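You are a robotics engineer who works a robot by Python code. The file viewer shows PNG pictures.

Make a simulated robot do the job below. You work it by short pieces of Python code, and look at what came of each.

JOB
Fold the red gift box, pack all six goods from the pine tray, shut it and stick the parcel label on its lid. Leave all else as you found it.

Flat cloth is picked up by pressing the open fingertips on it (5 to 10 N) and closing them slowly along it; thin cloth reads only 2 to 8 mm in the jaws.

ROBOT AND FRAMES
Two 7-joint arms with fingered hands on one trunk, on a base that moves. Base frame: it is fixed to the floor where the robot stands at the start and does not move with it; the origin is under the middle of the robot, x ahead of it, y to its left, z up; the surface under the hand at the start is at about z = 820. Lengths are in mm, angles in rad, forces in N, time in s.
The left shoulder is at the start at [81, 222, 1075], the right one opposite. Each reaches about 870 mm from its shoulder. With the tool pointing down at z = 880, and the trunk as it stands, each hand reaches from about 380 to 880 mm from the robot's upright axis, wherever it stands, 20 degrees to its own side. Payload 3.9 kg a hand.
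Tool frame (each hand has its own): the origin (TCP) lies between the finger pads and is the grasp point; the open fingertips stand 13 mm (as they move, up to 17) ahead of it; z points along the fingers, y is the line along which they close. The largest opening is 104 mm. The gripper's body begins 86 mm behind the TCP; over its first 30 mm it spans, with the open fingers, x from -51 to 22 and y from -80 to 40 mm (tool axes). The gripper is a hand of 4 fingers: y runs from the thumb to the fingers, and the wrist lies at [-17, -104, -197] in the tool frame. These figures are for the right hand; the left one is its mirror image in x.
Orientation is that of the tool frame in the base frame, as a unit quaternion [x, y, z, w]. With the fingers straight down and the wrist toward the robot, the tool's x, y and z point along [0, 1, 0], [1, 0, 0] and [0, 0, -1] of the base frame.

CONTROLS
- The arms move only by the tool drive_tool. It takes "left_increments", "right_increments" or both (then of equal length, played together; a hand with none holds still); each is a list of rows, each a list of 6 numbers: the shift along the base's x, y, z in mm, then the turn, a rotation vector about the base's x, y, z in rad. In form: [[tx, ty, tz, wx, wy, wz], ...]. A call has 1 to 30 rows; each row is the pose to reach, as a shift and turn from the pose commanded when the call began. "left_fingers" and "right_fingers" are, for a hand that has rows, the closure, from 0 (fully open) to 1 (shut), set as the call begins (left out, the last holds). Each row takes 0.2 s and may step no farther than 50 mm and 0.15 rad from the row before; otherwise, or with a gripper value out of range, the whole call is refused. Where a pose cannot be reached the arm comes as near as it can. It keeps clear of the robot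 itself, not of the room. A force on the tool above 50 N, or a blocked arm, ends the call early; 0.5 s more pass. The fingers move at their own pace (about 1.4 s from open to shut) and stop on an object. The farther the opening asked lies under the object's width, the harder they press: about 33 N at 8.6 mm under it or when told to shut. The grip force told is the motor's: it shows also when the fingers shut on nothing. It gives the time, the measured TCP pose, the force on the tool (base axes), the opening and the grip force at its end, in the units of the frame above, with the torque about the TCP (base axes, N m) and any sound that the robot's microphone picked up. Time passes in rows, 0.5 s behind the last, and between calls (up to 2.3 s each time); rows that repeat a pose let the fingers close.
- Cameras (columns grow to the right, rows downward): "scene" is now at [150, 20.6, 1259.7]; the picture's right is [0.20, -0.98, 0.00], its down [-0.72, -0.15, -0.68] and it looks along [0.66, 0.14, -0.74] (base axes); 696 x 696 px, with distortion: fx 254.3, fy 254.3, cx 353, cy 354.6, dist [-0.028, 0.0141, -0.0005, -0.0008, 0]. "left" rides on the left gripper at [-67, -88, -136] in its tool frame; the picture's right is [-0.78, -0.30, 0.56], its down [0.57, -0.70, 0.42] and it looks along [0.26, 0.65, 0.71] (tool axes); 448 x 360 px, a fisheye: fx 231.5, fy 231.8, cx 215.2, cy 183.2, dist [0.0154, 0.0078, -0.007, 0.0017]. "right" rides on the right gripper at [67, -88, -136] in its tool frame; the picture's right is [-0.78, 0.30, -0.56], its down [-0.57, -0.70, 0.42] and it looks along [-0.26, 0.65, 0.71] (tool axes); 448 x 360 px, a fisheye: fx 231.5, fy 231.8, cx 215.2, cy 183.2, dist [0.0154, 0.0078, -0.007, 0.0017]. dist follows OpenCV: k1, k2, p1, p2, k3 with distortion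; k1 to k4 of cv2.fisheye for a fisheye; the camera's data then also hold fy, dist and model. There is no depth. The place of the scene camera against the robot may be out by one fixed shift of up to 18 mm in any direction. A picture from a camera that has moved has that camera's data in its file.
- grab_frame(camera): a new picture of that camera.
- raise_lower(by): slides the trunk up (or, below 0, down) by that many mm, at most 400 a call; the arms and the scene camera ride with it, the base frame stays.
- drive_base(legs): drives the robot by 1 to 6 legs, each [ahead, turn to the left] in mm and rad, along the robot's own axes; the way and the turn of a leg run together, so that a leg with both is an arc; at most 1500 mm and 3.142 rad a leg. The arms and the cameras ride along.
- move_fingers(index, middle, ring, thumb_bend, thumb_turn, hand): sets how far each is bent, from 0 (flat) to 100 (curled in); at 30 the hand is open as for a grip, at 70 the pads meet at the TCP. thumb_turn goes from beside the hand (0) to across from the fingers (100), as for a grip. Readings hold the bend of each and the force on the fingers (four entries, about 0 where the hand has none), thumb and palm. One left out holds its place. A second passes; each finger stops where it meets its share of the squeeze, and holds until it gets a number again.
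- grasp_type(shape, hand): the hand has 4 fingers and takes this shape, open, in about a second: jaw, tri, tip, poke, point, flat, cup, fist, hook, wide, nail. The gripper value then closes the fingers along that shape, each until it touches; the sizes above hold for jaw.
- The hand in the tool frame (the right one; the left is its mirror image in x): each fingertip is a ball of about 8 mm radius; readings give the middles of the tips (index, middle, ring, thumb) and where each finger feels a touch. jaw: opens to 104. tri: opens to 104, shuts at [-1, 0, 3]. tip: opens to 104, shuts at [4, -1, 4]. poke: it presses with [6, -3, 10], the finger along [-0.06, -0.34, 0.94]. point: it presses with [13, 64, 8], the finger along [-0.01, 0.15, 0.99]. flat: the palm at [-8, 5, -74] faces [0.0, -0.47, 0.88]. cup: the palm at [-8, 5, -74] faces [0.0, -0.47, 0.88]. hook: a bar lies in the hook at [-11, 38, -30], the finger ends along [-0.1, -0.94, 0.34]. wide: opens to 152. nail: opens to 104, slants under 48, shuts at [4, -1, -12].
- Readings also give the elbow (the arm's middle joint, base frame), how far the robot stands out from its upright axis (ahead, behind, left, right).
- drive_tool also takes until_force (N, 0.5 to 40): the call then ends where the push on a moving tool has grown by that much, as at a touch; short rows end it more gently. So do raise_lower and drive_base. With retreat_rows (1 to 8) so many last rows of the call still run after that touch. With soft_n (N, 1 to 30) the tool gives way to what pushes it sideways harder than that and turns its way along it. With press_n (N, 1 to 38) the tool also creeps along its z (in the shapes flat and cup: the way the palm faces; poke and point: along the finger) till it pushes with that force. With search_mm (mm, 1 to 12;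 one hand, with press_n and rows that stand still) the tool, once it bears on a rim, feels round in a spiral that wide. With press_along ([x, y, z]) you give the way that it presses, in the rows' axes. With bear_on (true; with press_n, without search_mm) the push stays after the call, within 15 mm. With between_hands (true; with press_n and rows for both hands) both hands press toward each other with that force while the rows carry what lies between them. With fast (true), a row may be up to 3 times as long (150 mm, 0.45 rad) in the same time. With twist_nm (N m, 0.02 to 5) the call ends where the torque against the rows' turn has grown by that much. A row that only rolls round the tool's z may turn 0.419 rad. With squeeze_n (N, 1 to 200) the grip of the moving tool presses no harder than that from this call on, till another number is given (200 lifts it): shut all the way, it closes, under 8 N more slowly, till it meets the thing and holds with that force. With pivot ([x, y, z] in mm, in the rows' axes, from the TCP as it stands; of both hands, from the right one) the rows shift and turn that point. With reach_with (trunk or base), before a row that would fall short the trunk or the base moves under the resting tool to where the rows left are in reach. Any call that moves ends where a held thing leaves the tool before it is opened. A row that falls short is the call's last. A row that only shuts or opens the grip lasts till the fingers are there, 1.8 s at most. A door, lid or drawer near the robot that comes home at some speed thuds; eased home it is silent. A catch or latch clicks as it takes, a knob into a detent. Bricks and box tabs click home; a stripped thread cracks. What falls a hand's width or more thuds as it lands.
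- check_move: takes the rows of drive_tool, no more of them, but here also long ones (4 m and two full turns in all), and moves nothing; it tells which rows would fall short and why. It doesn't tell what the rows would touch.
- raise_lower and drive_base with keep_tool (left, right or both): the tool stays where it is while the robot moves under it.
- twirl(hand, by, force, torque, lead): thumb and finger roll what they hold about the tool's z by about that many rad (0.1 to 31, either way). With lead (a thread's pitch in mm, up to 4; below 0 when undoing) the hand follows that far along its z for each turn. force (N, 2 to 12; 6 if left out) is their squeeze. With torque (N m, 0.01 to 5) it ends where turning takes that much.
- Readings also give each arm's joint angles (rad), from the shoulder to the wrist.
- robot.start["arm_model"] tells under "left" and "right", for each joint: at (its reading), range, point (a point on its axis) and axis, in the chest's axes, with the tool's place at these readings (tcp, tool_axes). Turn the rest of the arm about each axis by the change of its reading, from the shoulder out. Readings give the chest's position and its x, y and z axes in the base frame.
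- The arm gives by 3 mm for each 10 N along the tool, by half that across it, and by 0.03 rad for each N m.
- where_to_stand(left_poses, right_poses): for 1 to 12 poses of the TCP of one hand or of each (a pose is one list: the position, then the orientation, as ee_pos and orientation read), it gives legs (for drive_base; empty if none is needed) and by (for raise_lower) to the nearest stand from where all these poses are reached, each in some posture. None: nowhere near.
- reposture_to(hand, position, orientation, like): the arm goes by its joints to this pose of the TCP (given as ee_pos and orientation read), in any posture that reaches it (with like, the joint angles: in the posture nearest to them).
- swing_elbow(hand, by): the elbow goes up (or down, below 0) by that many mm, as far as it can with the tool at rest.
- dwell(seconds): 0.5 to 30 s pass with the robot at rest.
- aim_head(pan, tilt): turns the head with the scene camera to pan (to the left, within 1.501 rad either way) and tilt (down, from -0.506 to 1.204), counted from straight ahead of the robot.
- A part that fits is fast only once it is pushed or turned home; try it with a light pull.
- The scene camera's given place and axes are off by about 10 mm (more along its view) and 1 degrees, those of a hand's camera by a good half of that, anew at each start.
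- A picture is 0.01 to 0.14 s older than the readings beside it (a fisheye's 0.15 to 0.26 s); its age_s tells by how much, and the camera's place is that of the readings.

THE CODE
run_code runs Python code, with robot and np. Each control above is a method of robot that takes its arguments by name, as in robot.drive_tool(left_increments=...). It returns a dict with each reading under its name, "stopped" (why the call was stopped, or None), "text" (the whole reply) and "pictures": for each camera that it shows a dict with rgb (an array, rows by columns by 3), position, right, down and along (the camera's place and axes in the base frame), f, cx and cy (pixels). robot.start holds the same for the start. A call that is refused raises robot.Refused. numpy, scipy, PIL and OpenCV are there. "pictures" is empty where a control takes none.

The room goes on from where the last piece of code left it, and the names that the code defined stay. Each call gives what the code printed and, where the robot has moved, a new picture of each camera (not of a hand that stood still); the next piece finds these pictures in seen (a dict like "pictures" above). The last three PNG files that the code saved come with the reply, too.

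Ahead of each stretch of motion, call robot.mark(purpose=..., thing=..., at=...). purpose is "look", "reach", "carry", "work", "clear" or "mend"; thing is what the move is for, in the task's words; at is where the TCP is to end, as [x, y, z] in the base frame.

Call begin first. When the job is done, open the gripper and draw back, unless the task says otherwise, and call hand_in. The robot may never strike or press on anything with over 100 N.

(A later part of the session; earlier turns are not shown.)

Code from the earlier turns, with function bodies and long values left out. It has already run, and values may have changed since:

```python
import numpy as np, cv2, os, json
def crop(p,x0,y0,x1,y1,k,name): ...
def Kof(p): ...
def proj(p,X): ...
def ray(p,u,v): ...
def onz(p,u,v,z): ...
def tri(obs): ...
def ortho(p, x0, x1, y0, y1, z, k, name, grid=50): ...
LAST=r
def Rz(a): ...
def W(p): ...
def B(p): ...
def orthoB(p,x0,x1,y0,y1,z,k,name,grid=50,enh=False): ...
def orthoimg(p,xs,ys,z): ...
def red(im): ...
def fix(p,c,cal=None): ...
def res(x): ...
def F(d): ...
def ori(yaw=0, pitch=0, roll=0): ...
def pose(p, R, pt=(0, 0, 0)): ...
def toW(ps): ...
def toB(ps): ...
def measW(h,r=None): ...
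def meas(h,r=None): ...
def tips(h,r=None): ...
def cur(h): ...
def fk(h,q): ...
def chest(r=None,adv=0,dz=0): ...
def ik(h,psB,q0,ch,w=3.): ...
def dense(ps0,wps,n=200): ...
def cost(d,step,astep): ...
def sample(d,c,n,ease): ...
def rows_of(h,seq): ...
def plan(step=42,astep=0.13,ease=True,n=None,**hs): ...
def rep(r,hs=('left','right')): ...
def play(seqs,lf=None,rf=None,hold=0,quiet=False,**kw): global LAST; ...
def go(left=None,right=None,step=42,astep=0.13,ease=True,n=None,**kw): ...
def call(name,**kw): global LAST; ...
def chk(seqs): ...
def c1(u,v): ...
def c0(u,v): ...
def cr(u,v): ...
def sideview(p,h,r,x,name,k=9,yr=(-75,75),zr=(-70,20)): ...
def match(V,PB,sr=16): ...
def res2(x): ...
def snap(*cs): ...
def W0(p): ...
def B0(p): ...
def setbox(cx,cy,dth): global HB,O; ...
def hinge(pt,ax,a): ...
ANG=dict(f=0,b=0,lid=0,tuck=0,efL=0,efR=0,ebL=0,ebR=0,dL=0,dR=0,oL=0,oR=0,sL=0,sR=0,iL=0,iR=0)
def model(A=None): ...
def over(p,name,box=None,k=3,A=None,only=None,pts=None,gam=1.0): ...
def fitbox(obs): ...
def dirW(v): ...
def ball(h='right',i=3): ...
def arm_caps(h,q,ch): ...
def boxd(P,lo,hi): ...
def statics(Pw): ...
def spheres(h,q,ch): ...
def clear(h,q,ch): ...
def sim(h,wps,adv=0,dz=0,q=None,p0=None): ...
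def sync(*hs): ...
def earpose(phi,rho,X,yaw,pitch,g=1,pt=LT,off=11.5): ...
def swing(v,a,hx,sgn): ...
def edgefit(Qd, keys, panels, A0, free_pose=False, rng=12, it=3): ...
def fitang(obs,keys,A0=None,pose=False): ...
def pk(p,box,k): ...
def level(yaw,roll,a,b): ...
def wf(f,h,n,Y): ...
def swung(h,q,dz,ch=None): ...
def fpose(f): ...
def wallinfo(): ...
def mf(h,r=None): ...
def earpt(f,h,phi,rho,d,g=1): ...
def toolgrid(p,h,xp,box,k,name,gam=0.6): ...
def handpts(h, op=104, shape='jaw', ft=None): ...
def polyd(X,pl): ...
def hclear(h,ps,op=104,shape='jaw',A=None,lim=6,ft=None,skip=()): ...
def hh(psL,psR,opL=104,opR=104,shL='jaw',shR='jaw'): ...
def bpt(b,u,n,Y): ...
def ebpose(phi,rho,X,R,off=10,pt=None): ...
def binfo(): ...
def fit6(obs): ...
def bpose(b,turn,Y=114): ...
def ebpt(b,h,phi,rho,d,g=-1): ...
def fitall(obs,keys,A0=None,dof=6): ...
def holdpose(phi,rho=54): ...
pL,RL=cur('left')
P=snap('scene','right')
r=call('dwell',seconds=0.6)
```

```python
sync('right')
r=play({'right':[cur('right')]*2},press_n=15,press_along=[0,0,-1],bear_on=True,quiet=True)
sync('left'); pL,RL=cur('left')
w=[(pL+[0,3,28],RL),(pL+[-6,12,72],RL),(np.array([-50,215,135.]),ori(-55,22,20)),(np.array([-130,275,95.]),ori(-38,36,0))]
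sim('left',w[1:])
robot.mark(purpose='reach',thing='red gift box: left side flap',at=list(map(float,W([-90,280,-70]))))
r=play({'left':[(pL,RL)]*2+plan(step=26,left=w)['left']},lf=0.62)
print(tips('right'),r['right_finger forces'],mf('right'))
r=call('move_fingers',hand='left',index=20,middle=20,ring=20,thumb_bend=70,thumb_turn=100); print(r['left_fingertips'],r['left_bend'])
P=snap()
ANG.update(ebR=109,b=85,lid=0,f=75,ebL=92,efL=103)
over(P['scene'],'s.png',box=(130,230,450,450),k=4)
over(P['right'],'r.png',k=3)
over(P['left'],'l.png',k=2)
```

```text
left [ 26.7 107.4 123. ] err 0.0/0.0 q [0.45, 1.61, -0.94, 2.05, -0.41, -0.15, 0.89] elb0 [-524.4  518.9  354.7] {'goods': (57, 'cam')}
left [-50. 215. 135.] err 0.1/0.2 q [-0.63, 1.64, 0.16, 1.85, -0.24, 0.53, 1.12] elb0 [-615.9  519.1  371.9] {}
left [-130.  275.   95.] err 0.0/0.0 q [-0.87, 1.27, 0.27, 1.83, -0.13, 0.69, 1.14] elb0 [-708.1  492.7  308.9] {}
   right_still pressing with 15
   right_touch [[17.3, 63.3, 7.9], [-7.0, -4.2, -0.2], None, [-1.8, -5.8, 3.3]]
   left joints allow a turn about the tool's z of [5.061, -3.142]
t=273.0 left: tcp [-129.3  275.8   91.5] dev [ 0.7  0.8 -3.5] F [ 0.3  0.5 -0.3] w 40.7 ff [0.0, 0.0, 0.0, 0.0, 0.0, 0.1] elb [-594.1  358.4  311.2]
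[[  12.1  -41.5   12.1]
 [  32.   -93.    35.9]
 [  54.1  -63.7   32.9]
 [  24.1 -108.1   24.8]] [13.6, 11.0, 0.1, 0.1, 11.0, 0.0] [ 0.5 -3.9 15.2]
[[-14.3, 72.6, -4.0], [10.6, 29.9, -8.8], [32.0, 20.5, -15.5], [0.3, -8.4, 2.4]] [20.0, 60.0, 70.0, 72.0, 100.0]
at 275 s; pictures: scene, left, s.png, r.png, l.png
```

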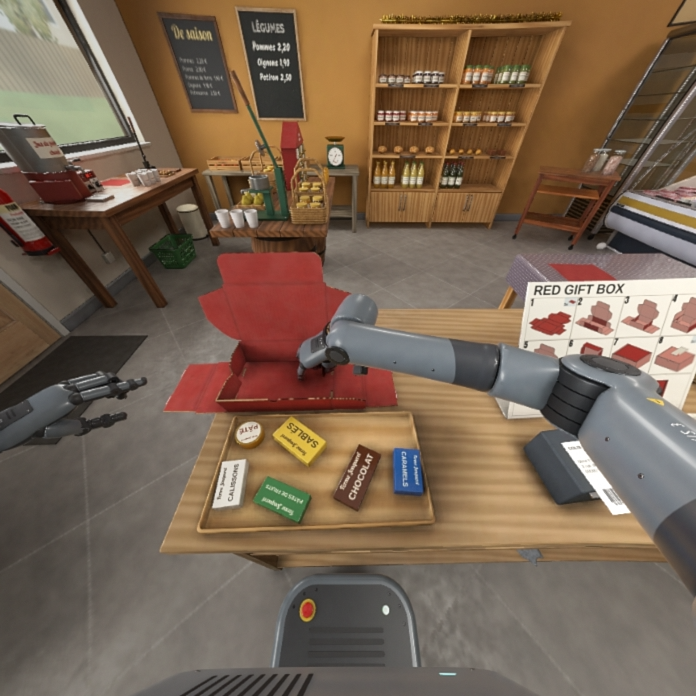

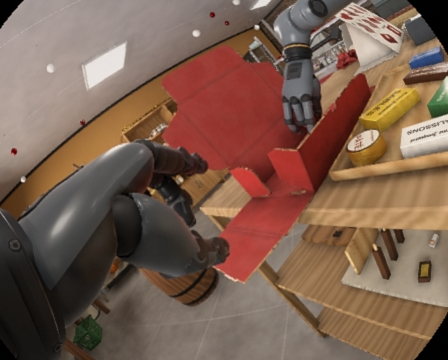

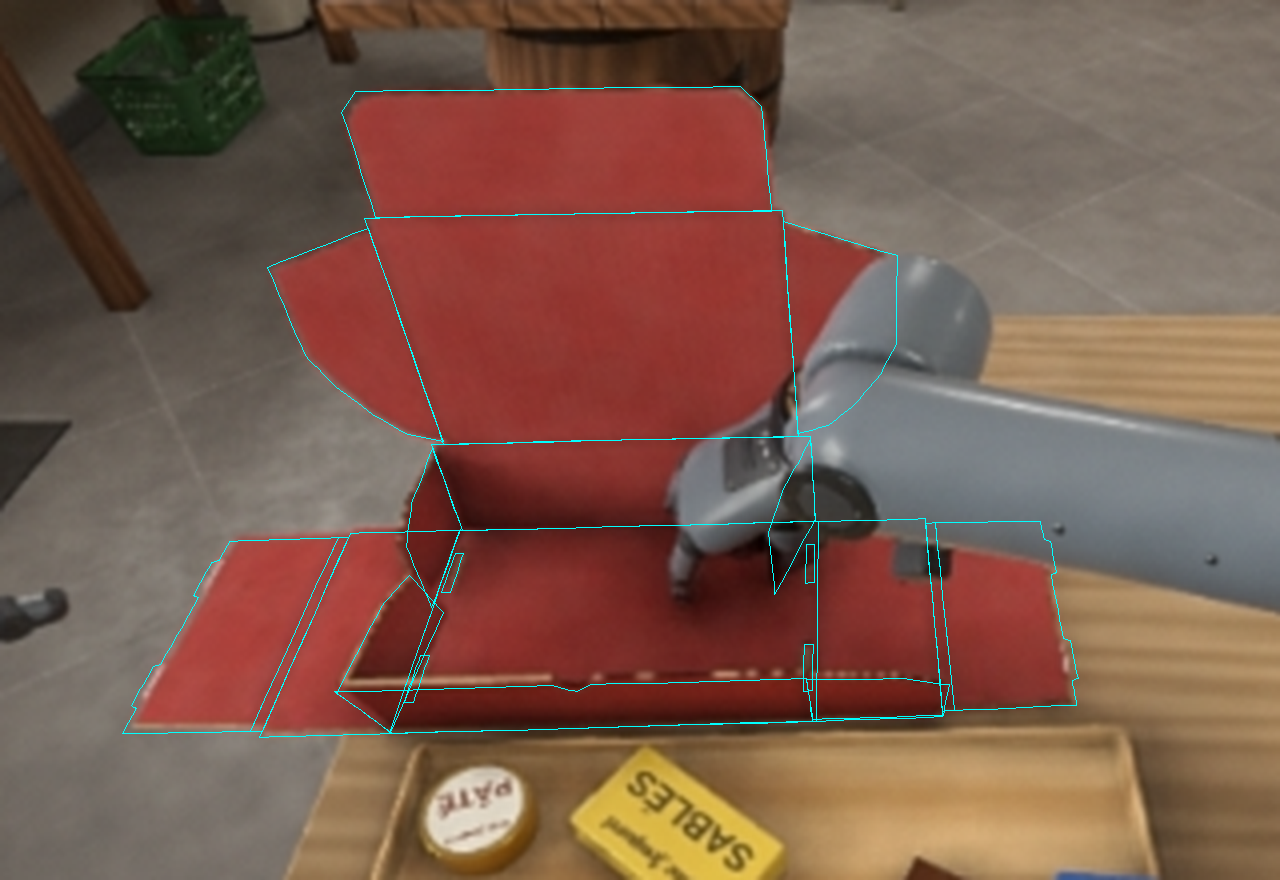

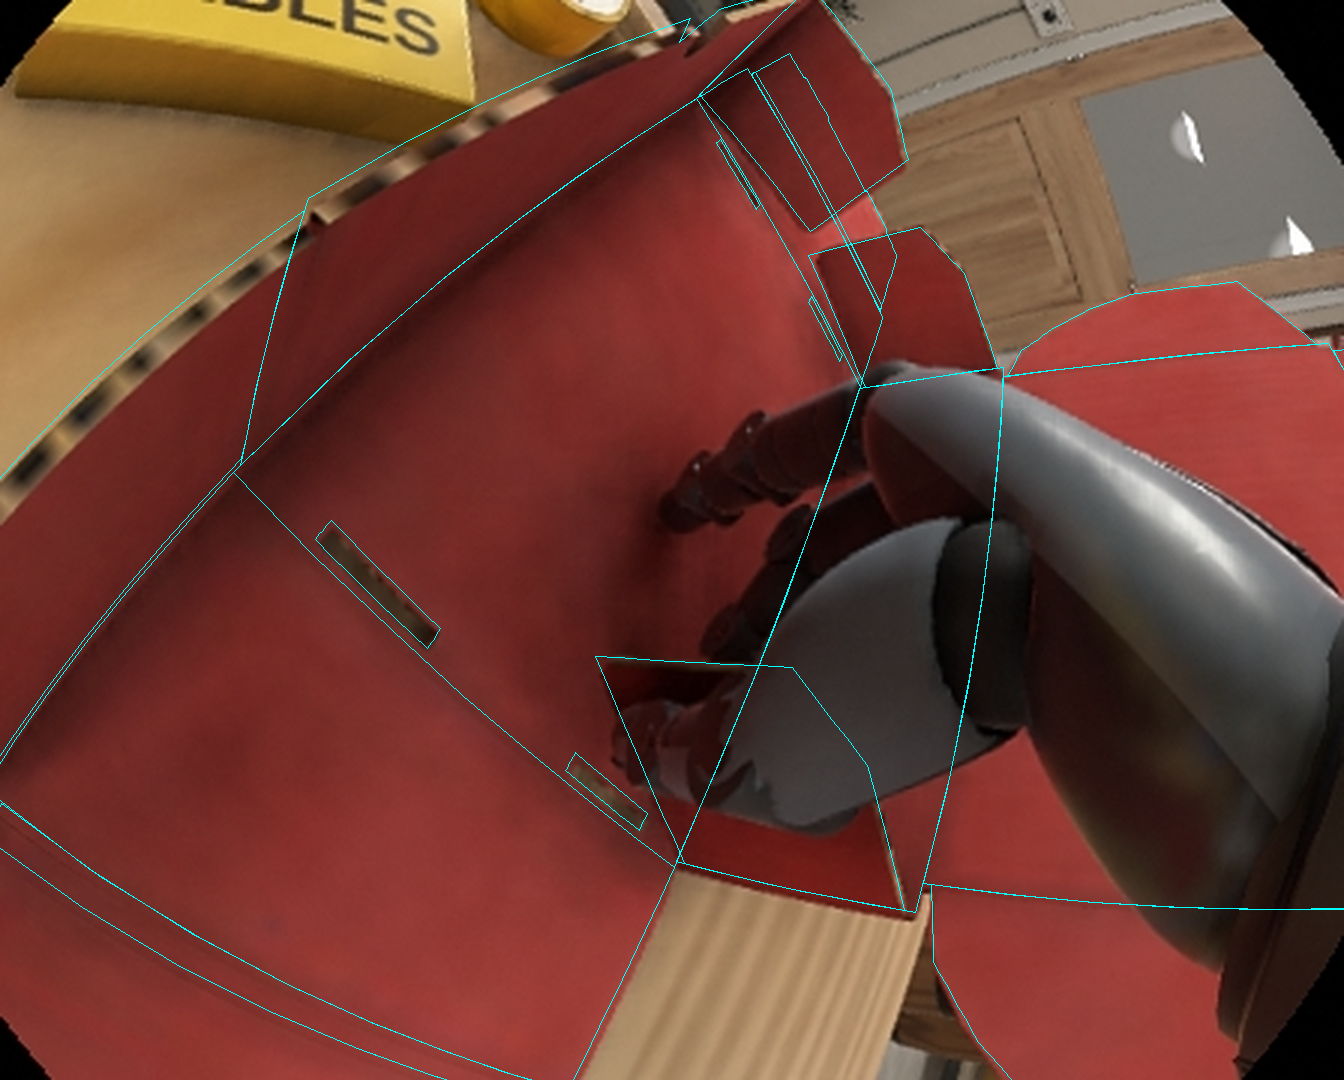

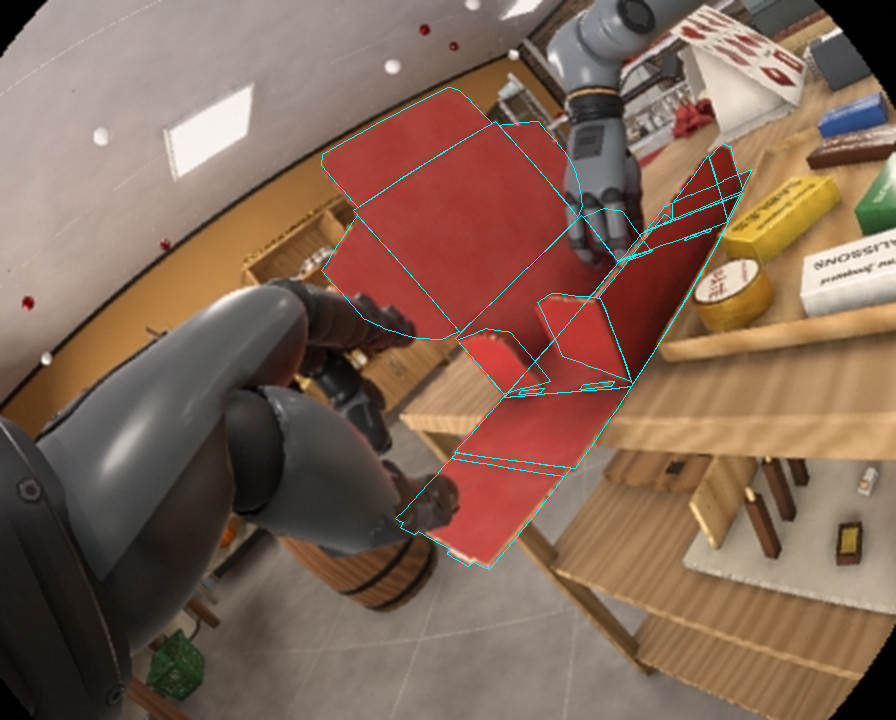

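```python
def handpts(h,op=104,shape='jaw',ft=None):
    m=1 if h=='right' else -1; out=[]
    def cap(n,a,b,ra,rb,k=4):
        a=np.array(a,float);b=np.array(b,float)
        for t in np.linspace(0,1,k): out.append((n,(a+(b-a)*t)*[m,1,1],ra+(rb-ra)*t))
    s=op/104.
    for i,(n,xo,xc,zo) in enumerate((('idx',12,7,0),('mid',-11,-11,0),('ring',-35,-30,-3.5))):
        si=s if ft is None else (ft[i][1]-8)/52.
        x=xc+(xo-xc)*si; K=(xo,33,-68+zo); dz=-28*max(0,si-1)
        if (shape in('tip','nail','poke') and i>0) or (shape=='tri' and i==2):
            cap(n+'C',K,(x,22,-26+zo),9.5,9); cap(n+'C',(x,22,-26+zo),(x,-4,-46+2*zo),9,8); continue
        Pp=(x,38+18*si-dz*0.5,-23-7*si+zo+dz*0.6); Dp=(x,23+39*si,-4-8*si+zo+dz*0.7); T=(x,8+51.5*si,3.5+zo+dz)
        cap(n+'1',K,Pp,9.5,9.5); cap(n+'2',Pp,Dp,9.5,8.5,3); cap(n+'3',Dp,(np.array(Dp)+T)/2,8.5,8.2,2); out.append((n+'T',np.array(T)*[m,1,1],8))
    si=s if ft is None else (-ft[3][1]-9)/51.
    M=(0,-34-16*si,-48); I=(0,-23-39*si,-16-2*si); T=(0,-9-51*si,2.5)
    cap('th1',(0,-23,-85),M,16,14); cap('th2',M,I,11,9.5); cap('th3',I,(np.array(I)+T)/2,9,8.3,2); out.append(('thT',np.array(T)*[m,1,1],8))
    for x in (-38,-13,11): cap('palm',(x,27,-75),(x*0.6-5,-38,-122),12,20,5)
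    cap('wrist',(-13,-45,-130),(-17,-104,-197),32,45,4); out.append(('cam',np.array([67*m,-92,-142]),20))
    return out
FT2=[[-14.3,72.6,-4],[11,73,-3],[37,72,-7],[0.3,-8.4,2.4]]; LM=np.array([11,73,-3.]); LTH=np.array([0.3,-8.4,2.4])
def fl1(a,s,X,off=9.5,g=1): t=np.radians(a); return np.array([X,g*(123+s*np.cos(t)+off*np.sin(t)),2+s*np.sin(t)-off*np.cos(t)])
def fl2(ga,rho,X,off=13,g=1): t=np.radians(ga); return np.array([X,g*(119.5+rho*np.cos(t)+off*np.sin(t)),76+rho*np.sin(t)-off*np.cos(t)])
def tabclear(h,ps,ft):
    S=handpts(h,ft=ft); X=B0(W(ps[0]+np.array([s[1] for s in S])@ps[1].T)); r=np.array([s[2] for s in S])
    dy=np.maximum(X[:,1]-(347.5+0.068*X[:,0]),0); d=np.hypot(dy,np.maximum(X[:,2],0))-r; i=d.argmin(); return S[i][0],int(d[i])
A1=[(0,pose([-112,275,20],ori(-36,48,0),LM)),(0,pose([-104,275,-26],ori(-36,50,0),LM)),(0,pose([-40,243,-26],ori(-36,50,0),LM))]
A2=[(a,pose(fl1(a,s,X,of),ori(yw,pt_,0),LM)) for a,s,X,of,yw,pt_ in((15,122,-34,20,-42,50),(35,124,-26,15,-54,50),(55,126,-16,12,-66,50),(75,128,-6,10,-78,48),(90,130,0,10,-84,46))]
A3=[(ga,pose(fl2(ga,rh,0),ori(yw,pt_,0),LM)) for ga,rh,yw,pt_ in((115,55,-87,44),(140,54,-90,42),(165,52,-90,38),(185,51,-90,35),(200,50,-90,33))]
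for a,w in A1+A2: print(a,hclear('left',w,ft=FT2,A=dict(oL=a),lim=6),tabclear('left',w,FT2))
for a,w in A3: print(a,hclear('left',w,ft=FT2,A=dict(oL=90,sL=(a-90)/2,iL=(a-90)/2),lim=6),tabclear('left',w,FT2),w[0]+w[1]@LTH,hh(w,meas('right')))
q=sim('left',[w for a,w in A1+A2+A3])
```

```text
0 {} ('idxT', 96)
0 {} ('idxT', 94)
0 {'idx1-iL': 4, 'idx2-iL': 4, 'mid1-iL': 3, 'mid2-iL': 3, 'ring1-iL': 1, 'ring2-iL': 1} ('idxT', 63)
15 {'idx1-iL': -4, 'idx2-iL': -4, 'idx3-iL': -1, 'mid1-iL': 1, 'mid2-iL': 1, 'mid3-iL': 3, 'ring2-iL': 6} ('idxT', 69)
35 {'idx1-iL': -1, 'idx2-iL': -4, 'idx3-iL': -4, 'idxT-iL': -2, 'mid2-iL': 3, 'mid3-iL': 3, 'midT-iL': 6} ('idxT', 82)
55 {'idx2-iL': -1, 'idx3-iL': -3, 'idxT-iL': -5, 'mid3-iL': 5, 'midT-iL': 3} ('thT', 90)
75 {'idx2-iL': 5, 'idx3-iL': 1, 'idxT-iL': -3, 'mid3-iL': 5, 'midT-iL': 1} ('thT', 76)
90 {'idx3-iL': 4, 'idxT-iL': -1, 'midT-iL': 1} ('thT', 68)
115 {'idx3-iL': 5, 'idxT-iL': -2, 'midT-iL': 0, 'ringT-iL': 4} ('thT', 63) [-13.6 162.2  70.9] (146, 'ringT', 'ring1')
140 {'idxT-iL': -1, 'midT-iL': -1, 'ringT-iL': 2} ('thT', 54) [-10.7 143.4  62.2] (122, 'ringT', 'ring1')
165 {'thT-oL': 1, 'idx3-iL': 5, 'idxT-iL': -2, 'mid3-iL': 5, 'midT-iL': -1, 'ringT-iL': 1} ('thT', 39) [-10.7 133.5  47.6] (104, 'ringT', 'ring1')
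185 {'thT-oL': -1, 'idx3-iL': 4, 'idxT-iL': -2, 'mid3-iL': 4, 'midT-iL': -1, 'ring3-iL': 6, 'ringT-iL': 0} ('thT', 25) [-10.7 131.1  33.4] (96, 'ringT', 'ring1')
200 {'thT-oL': 1, 'idx3-iL': 3, 'idxT-iL': -2, 'mid3-iL': 3, 'midT-iL': -1, 'ring3-iL': 4, 'ringT-iL': 0} ('thT', 14) [-10.7 133.4  22.3] (96, 'ringT', 'ring2')
left [-156.2  293.5  -36.3] err 0.0/0.0 q [-0.57, 0.95, -0.08, 1.43, -0.09, 0.98, 0.8] elb0 [-697.6  453.4  199.2] {}
left [-146.6  292.3  -83.8] err 0.0/0.0 q [-0.41, 0.86, -0.2, 1.21, -0.1, 1.08, 0.73] elb0 [-665.7  441.3  165. ] {}
left [-82.6 260.3 -83.8] err 0.0/0.0 q [-0.25, 0.83, -0.26, 1.18, -0.12, 0.98, 0.76] elb0 [-625.3  437.7  147.7] {}
left [-74.5 267.7 -43.6] err 0.0/0.0 q [-0.21, 0.94, -0.28, 1.19, -0.13, 1.05, 0.86] elb0 [-613.3  459.2  169.9] {}
left [-61.1 262.8   3. ] err 0.0/0.0 q [-0.06, 1.05, -0.37, 1.1, -0.18, 1.24, 0.97] elb0 [-574.6  478.4  193.5] {}
left [-44.2 241.4  40.5] err 0.0/0.0 q [0.15, 1.08, -0.48, 0.98, -0.24, 1.42, 1.06] elb0 [-527.5  481.6  206.2] {}
left [-26.5 209.1  66.8] err 0.0/0.0 q [0.38, 1.06, -0.61, 0.86, -0.34, 1.58, 1.13] elb0 [-475.3  472.8  216.5] {}
left [-16.  180.1  77.4] err 0.0/0.0 q [0.49, 1.03, -0.68, 0.84, -0.4, 1.62, 1.16] elb0 [-450.4  464.9  222. ] {}
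left [-13.6 157.8  78.5] err 0.0/0.0 q [0.52, 1.03, -0.7, 0.87, -0.44, 1.6, 1.18] elb0 [-442.8  462.3  224.4] {}
left [-11.  138.7  69.6] err 0.0/0.0 q [0.57, 0.99, -0.74, 0.85, -0.49, 1.61, 1.18] elb0 [-430.5  454.9  223.5] {}
left [-11.  128.3  54.7] err 0.0/0.0 q [0.57, 1.0, -0.76, 0.9, -0.54, 1.54, 1.19] elb0 [-432.6  456.5  224.2] {}
left [-11.  125.6  40.2] err 0.0/0.0 q [0.57, 1.0, -0.78, 0.91, -0.57, 1.5, 1.18] elb0 [-432.1  456.2  224.1] {}
left [-11.  127.7  28.8] err 0.0/0.0 q [0.57, 1.0, -0.79, 0.9, -0.6, 1.49, 1.17] elb0 [-431.   455.3  223.6] {}
at 275 s; pictures: none, as the robot has not moved
```

```python
r=go(left=[w for a,w in A1],step=30)
print(r['left_fingertips'],tips('left'),B0(r['left_elbow']),r['left_joint angles'])
P=snap('scene','left')
over(P['scene'],'s.png',box=(60,230,450,500),k=3)
over(P['left'],'l.png',k=2)
```

```text
right_still pressing with 15
   right_touch [[16.8, 64.2, 7.8], [-6.7, -3.6, -1.1], None, [-2.5, -5.3, 3.7]]
   left joints allow a turn about the tool's z of [4.189, -4.014]
t=277.7 left: tcp [-81.4 262.2 -86.2] dev [ 1.2  1.9 -2.4] F [ 0.2  0.1 -0.2] w 67.3 ff [0.0, 0.1, 0.1, 0.0, 0.0, 0.0] elb [-513.8  293.8  151.9]
[[-14.3, 72.6, -4.0], [10.6, 75.3, -0.1], [35.5, 62.4, -3.1], [0.1, -8.2, 3.1]] [[-54.5 225.  -28. ]
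 [-36.  242.4 -28.5]
 [-30.  268.7 -36.4]
 [-83.7 264.  -94.5]] [-617.3  438.3  151.9] [-0.237, 0.841, -0.286, 1.166, -0.093, 0.979, 0.744]
at 278 s; pictures: scene, left, s.png, l.png
```

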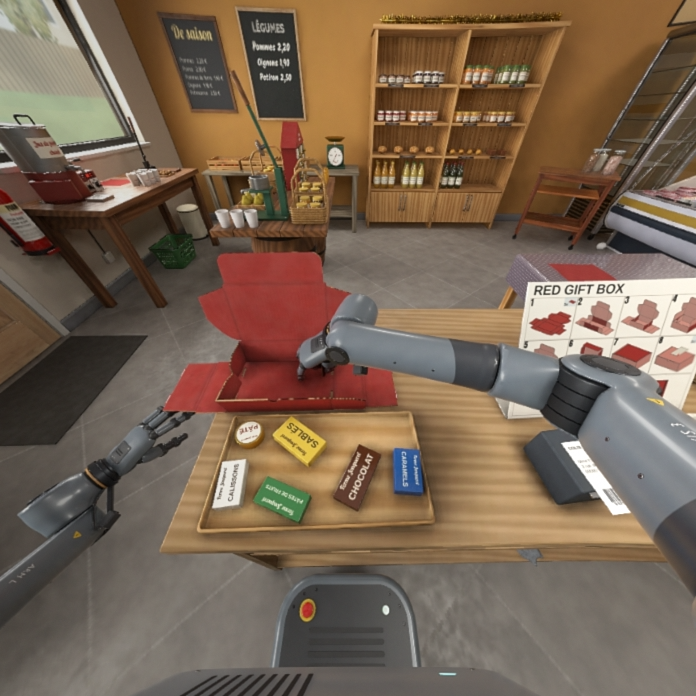

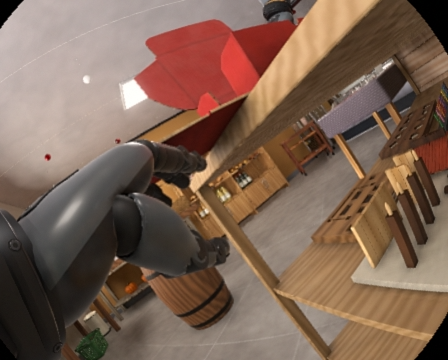

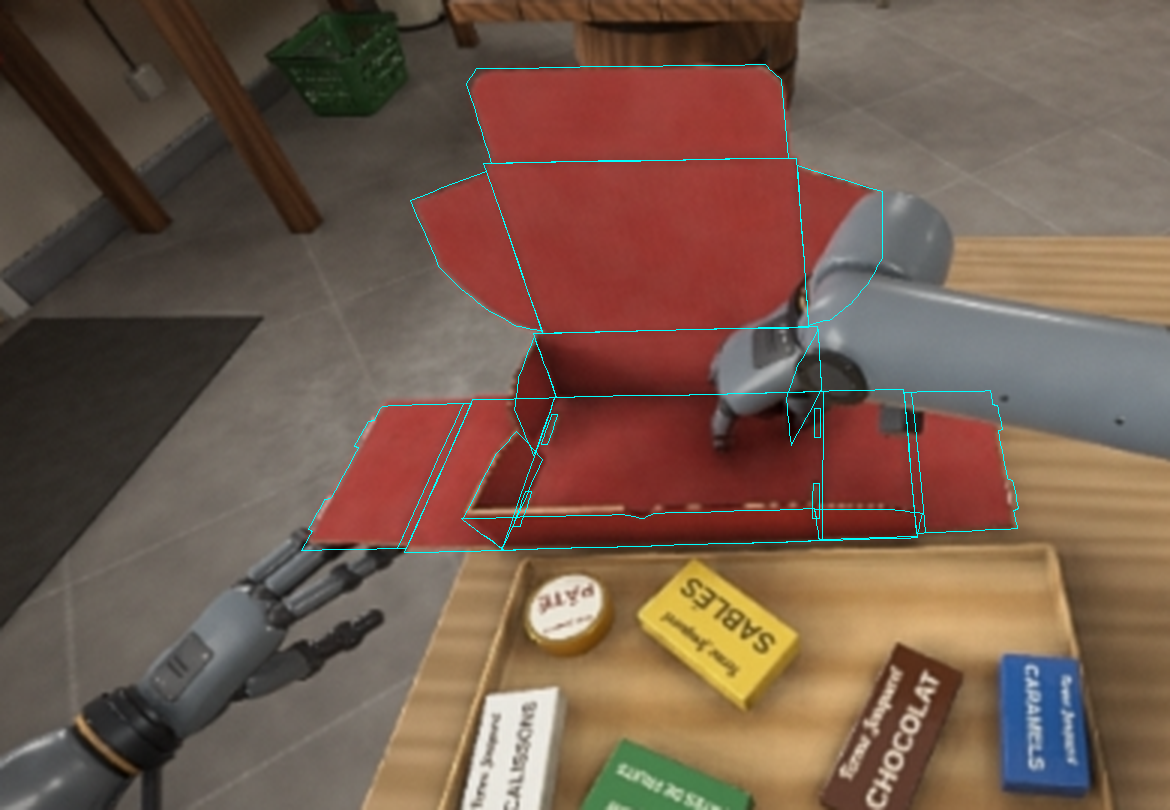

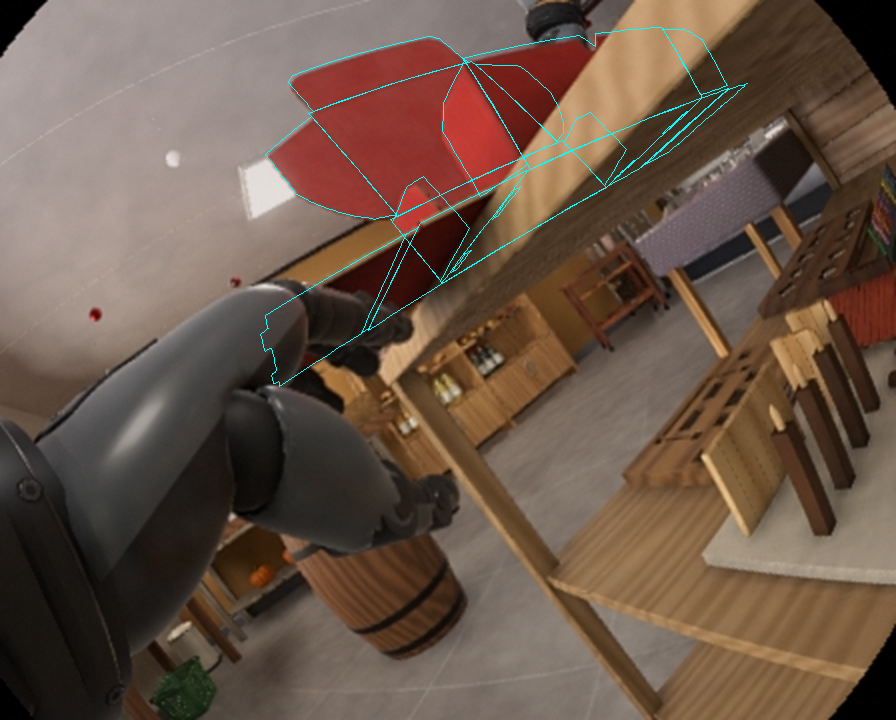

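```python
LM=np.array([10.6,75.3,-0.1])
A2=[(a,pose(fl1(a,s,X,of),ori(yw,pt_,0),LM)) for a,s,X,of,yw,pt_ in((15,124,-32,20,-42,50),(35,128,-24,15,-52,49),(55,130,-14,12,-63,47),(75,131,-5,10,-73,45),(90,132,0,10,-79,43))]
robot.mark(purpose='work',thing='red gift box: raise the left side wall and roll it over the ears',at=list(map(float,W([-8,122,35]))))
r=go(left=[w for a,w in A2],step=20)
print(tips('left'),mf('right'),r['right_finger forces'],r['left_joint angles'])
P=snap()
A=dict(oL=82,sL=8,iL=8)
over(P['scene'],'s.png',box=(130,230,450,450),k=4,A=A)
over(P['right'],'r.png',k=3,A=A)
over(P['left'],'l.png',k=2,A=A)
```

```text
left_touch [None, [6.9, 82.7, 6.9], None, None]
   right_still pressing with 15
   right_touch [[16.3, 64.1, 8.1], [-7.2, -4.5, -1.3], None, [-2.1, -6.1, 3.1]]
   left joints allow a turn about the tool's z of [4.189, -1.745]
t=280.8 left: tcp [-19.7 186.3  81.3] dev [ 1.2  1.3 -1.3] F [-0.6  0.  -0.5] w 68.9 ff [0.0, 0.8, 0.0, 0.0, 0.1, 0.0] elb [-374.3  327.4  228.5]
[[-24.3 133.6 134.7]
 [  1.7 133.5 133.5]
 [ 24.8 144.4 135.1]
 [-20.3 191.4  73.2]] [-0.6 -4.  15.1] [13.5, 11.0, 0.0, 0.0, 11.0, 0.0] [0.384, 1.134, -0.641, 1.014, -0.363, 1.464, 1.183]
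at 281 s; pictures: scene, left, s.png, r.png, l.png
```

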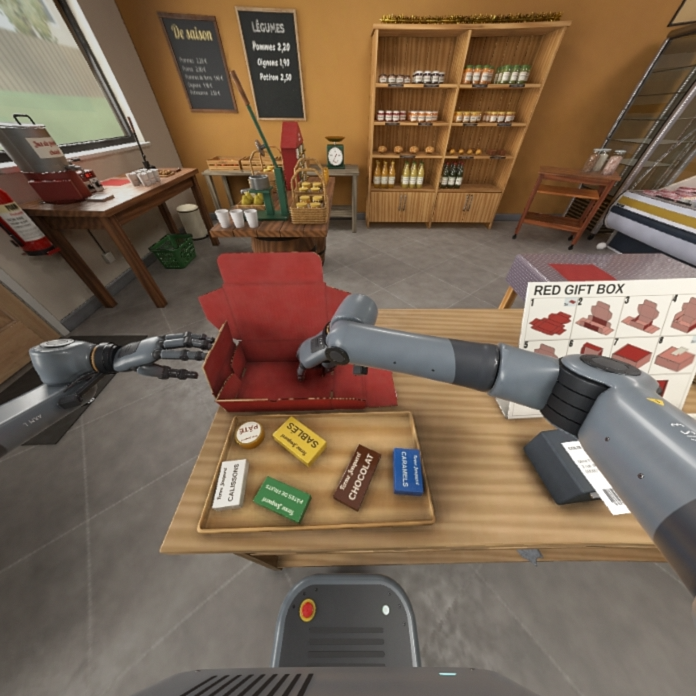

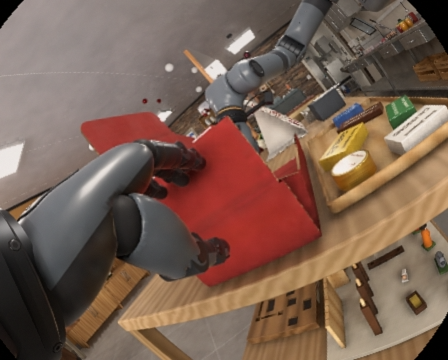

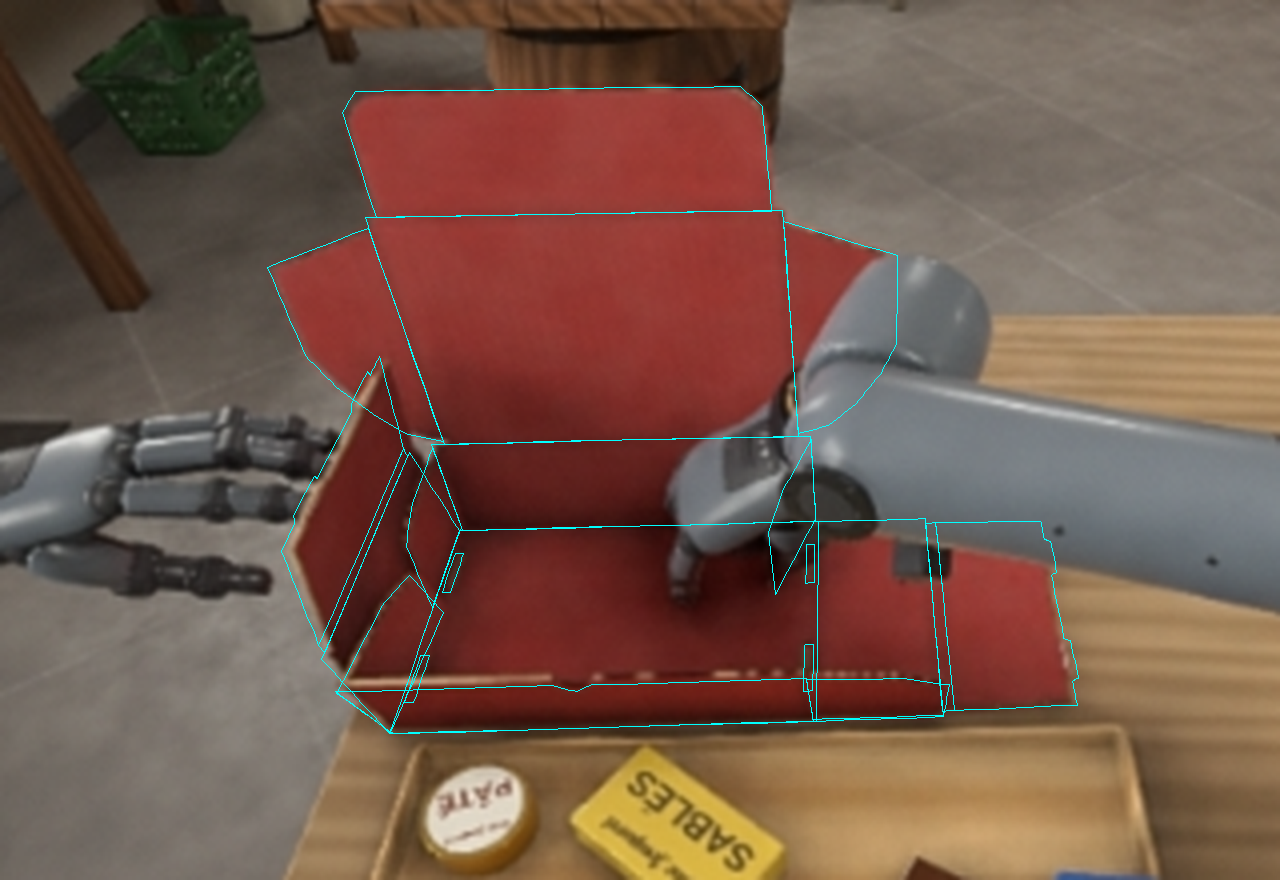

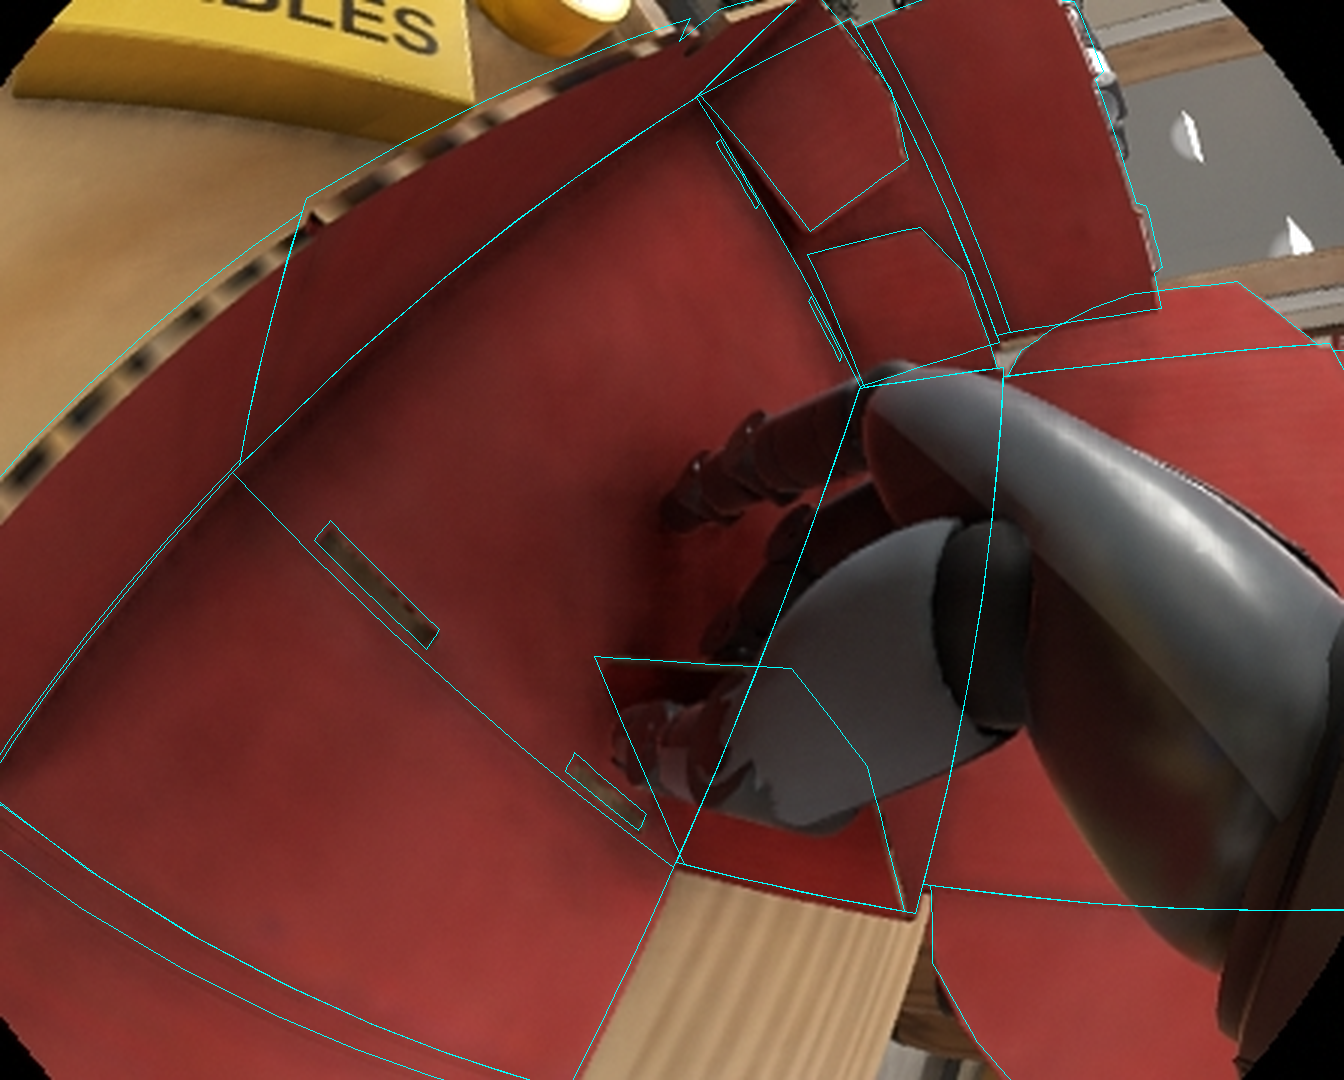

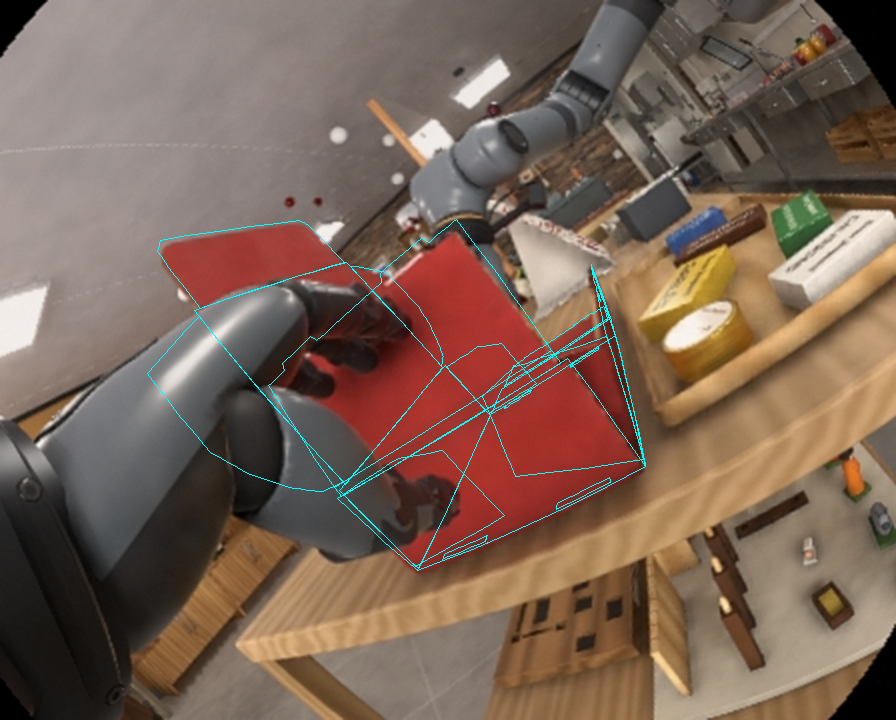

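```python
A3=[(ga,pose(fl2(ga,rh,0),ori(yw,pt_,0),LM)) for ga,rh,yw,pt_ in((115,54,-82,42),(140,52,-85,39),(165,50,-87,35),(185,48,-88,31))]
for a,w in A3: print(a,w[0]+w[1]@LTH)
r=go(left=[w for a,w in A3],step=12)
print(tips('left'),mf('right'),r['right_finger forces'],r['left_joint angles'])
P=snap()
A=dict(oL=90,sL=48,iL=47)
over(P['scene'],'s.png',box=(130,230,450,450),k=4,A=A)
over(P['right'],'r.png',k=3,A=A)
over(P['left'],'l.png',k=3,A=A,only=['oL','sL','iL','f','efL'])
```

```text
115 [-18.6 167.   72.6]
140 [-15.8 150.4  64.8]
165 [-13.8 141.1  51.4]
185 [-12.8 140.6  39.5]
   left_touch [None, [11.1, 75.2, 5.6], None, None]
   right_still pressing with 15
   right_touch [[17.1, 64.1, 8.0], [-7.3, -3.8, 0.0], None, [-1.5, -4.5, 4.2]]
   left joints allow a turn about the tool's z of [4.363, -1.571]
t=282.9 left: tcp [-13.2 135.   45.2] dev [-0.4  0.3 -0.7] F [-0.5 -1.1  4.6] w 73.1 ff [0.0, 4.5, 0.0, 0.0, 0.0, 0.0] elb [-334.   310.   236.6]
[[-25.7  72.   90.8]
 [ -0.   68.9  85.7]
 [ 24.1  75.7  87.8]
 [-13.  141.7  38.3]] [ 0.6 -1.7 14.5] [11.3, 12.8, 0.0, 0.0, 12.6, 0.0] [0.553, 1.08, -0.794, 1.005, -0.571, 1.426, 1.215]
at 283 s; pictures: scene, left, s.png, r.png, l.png
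```

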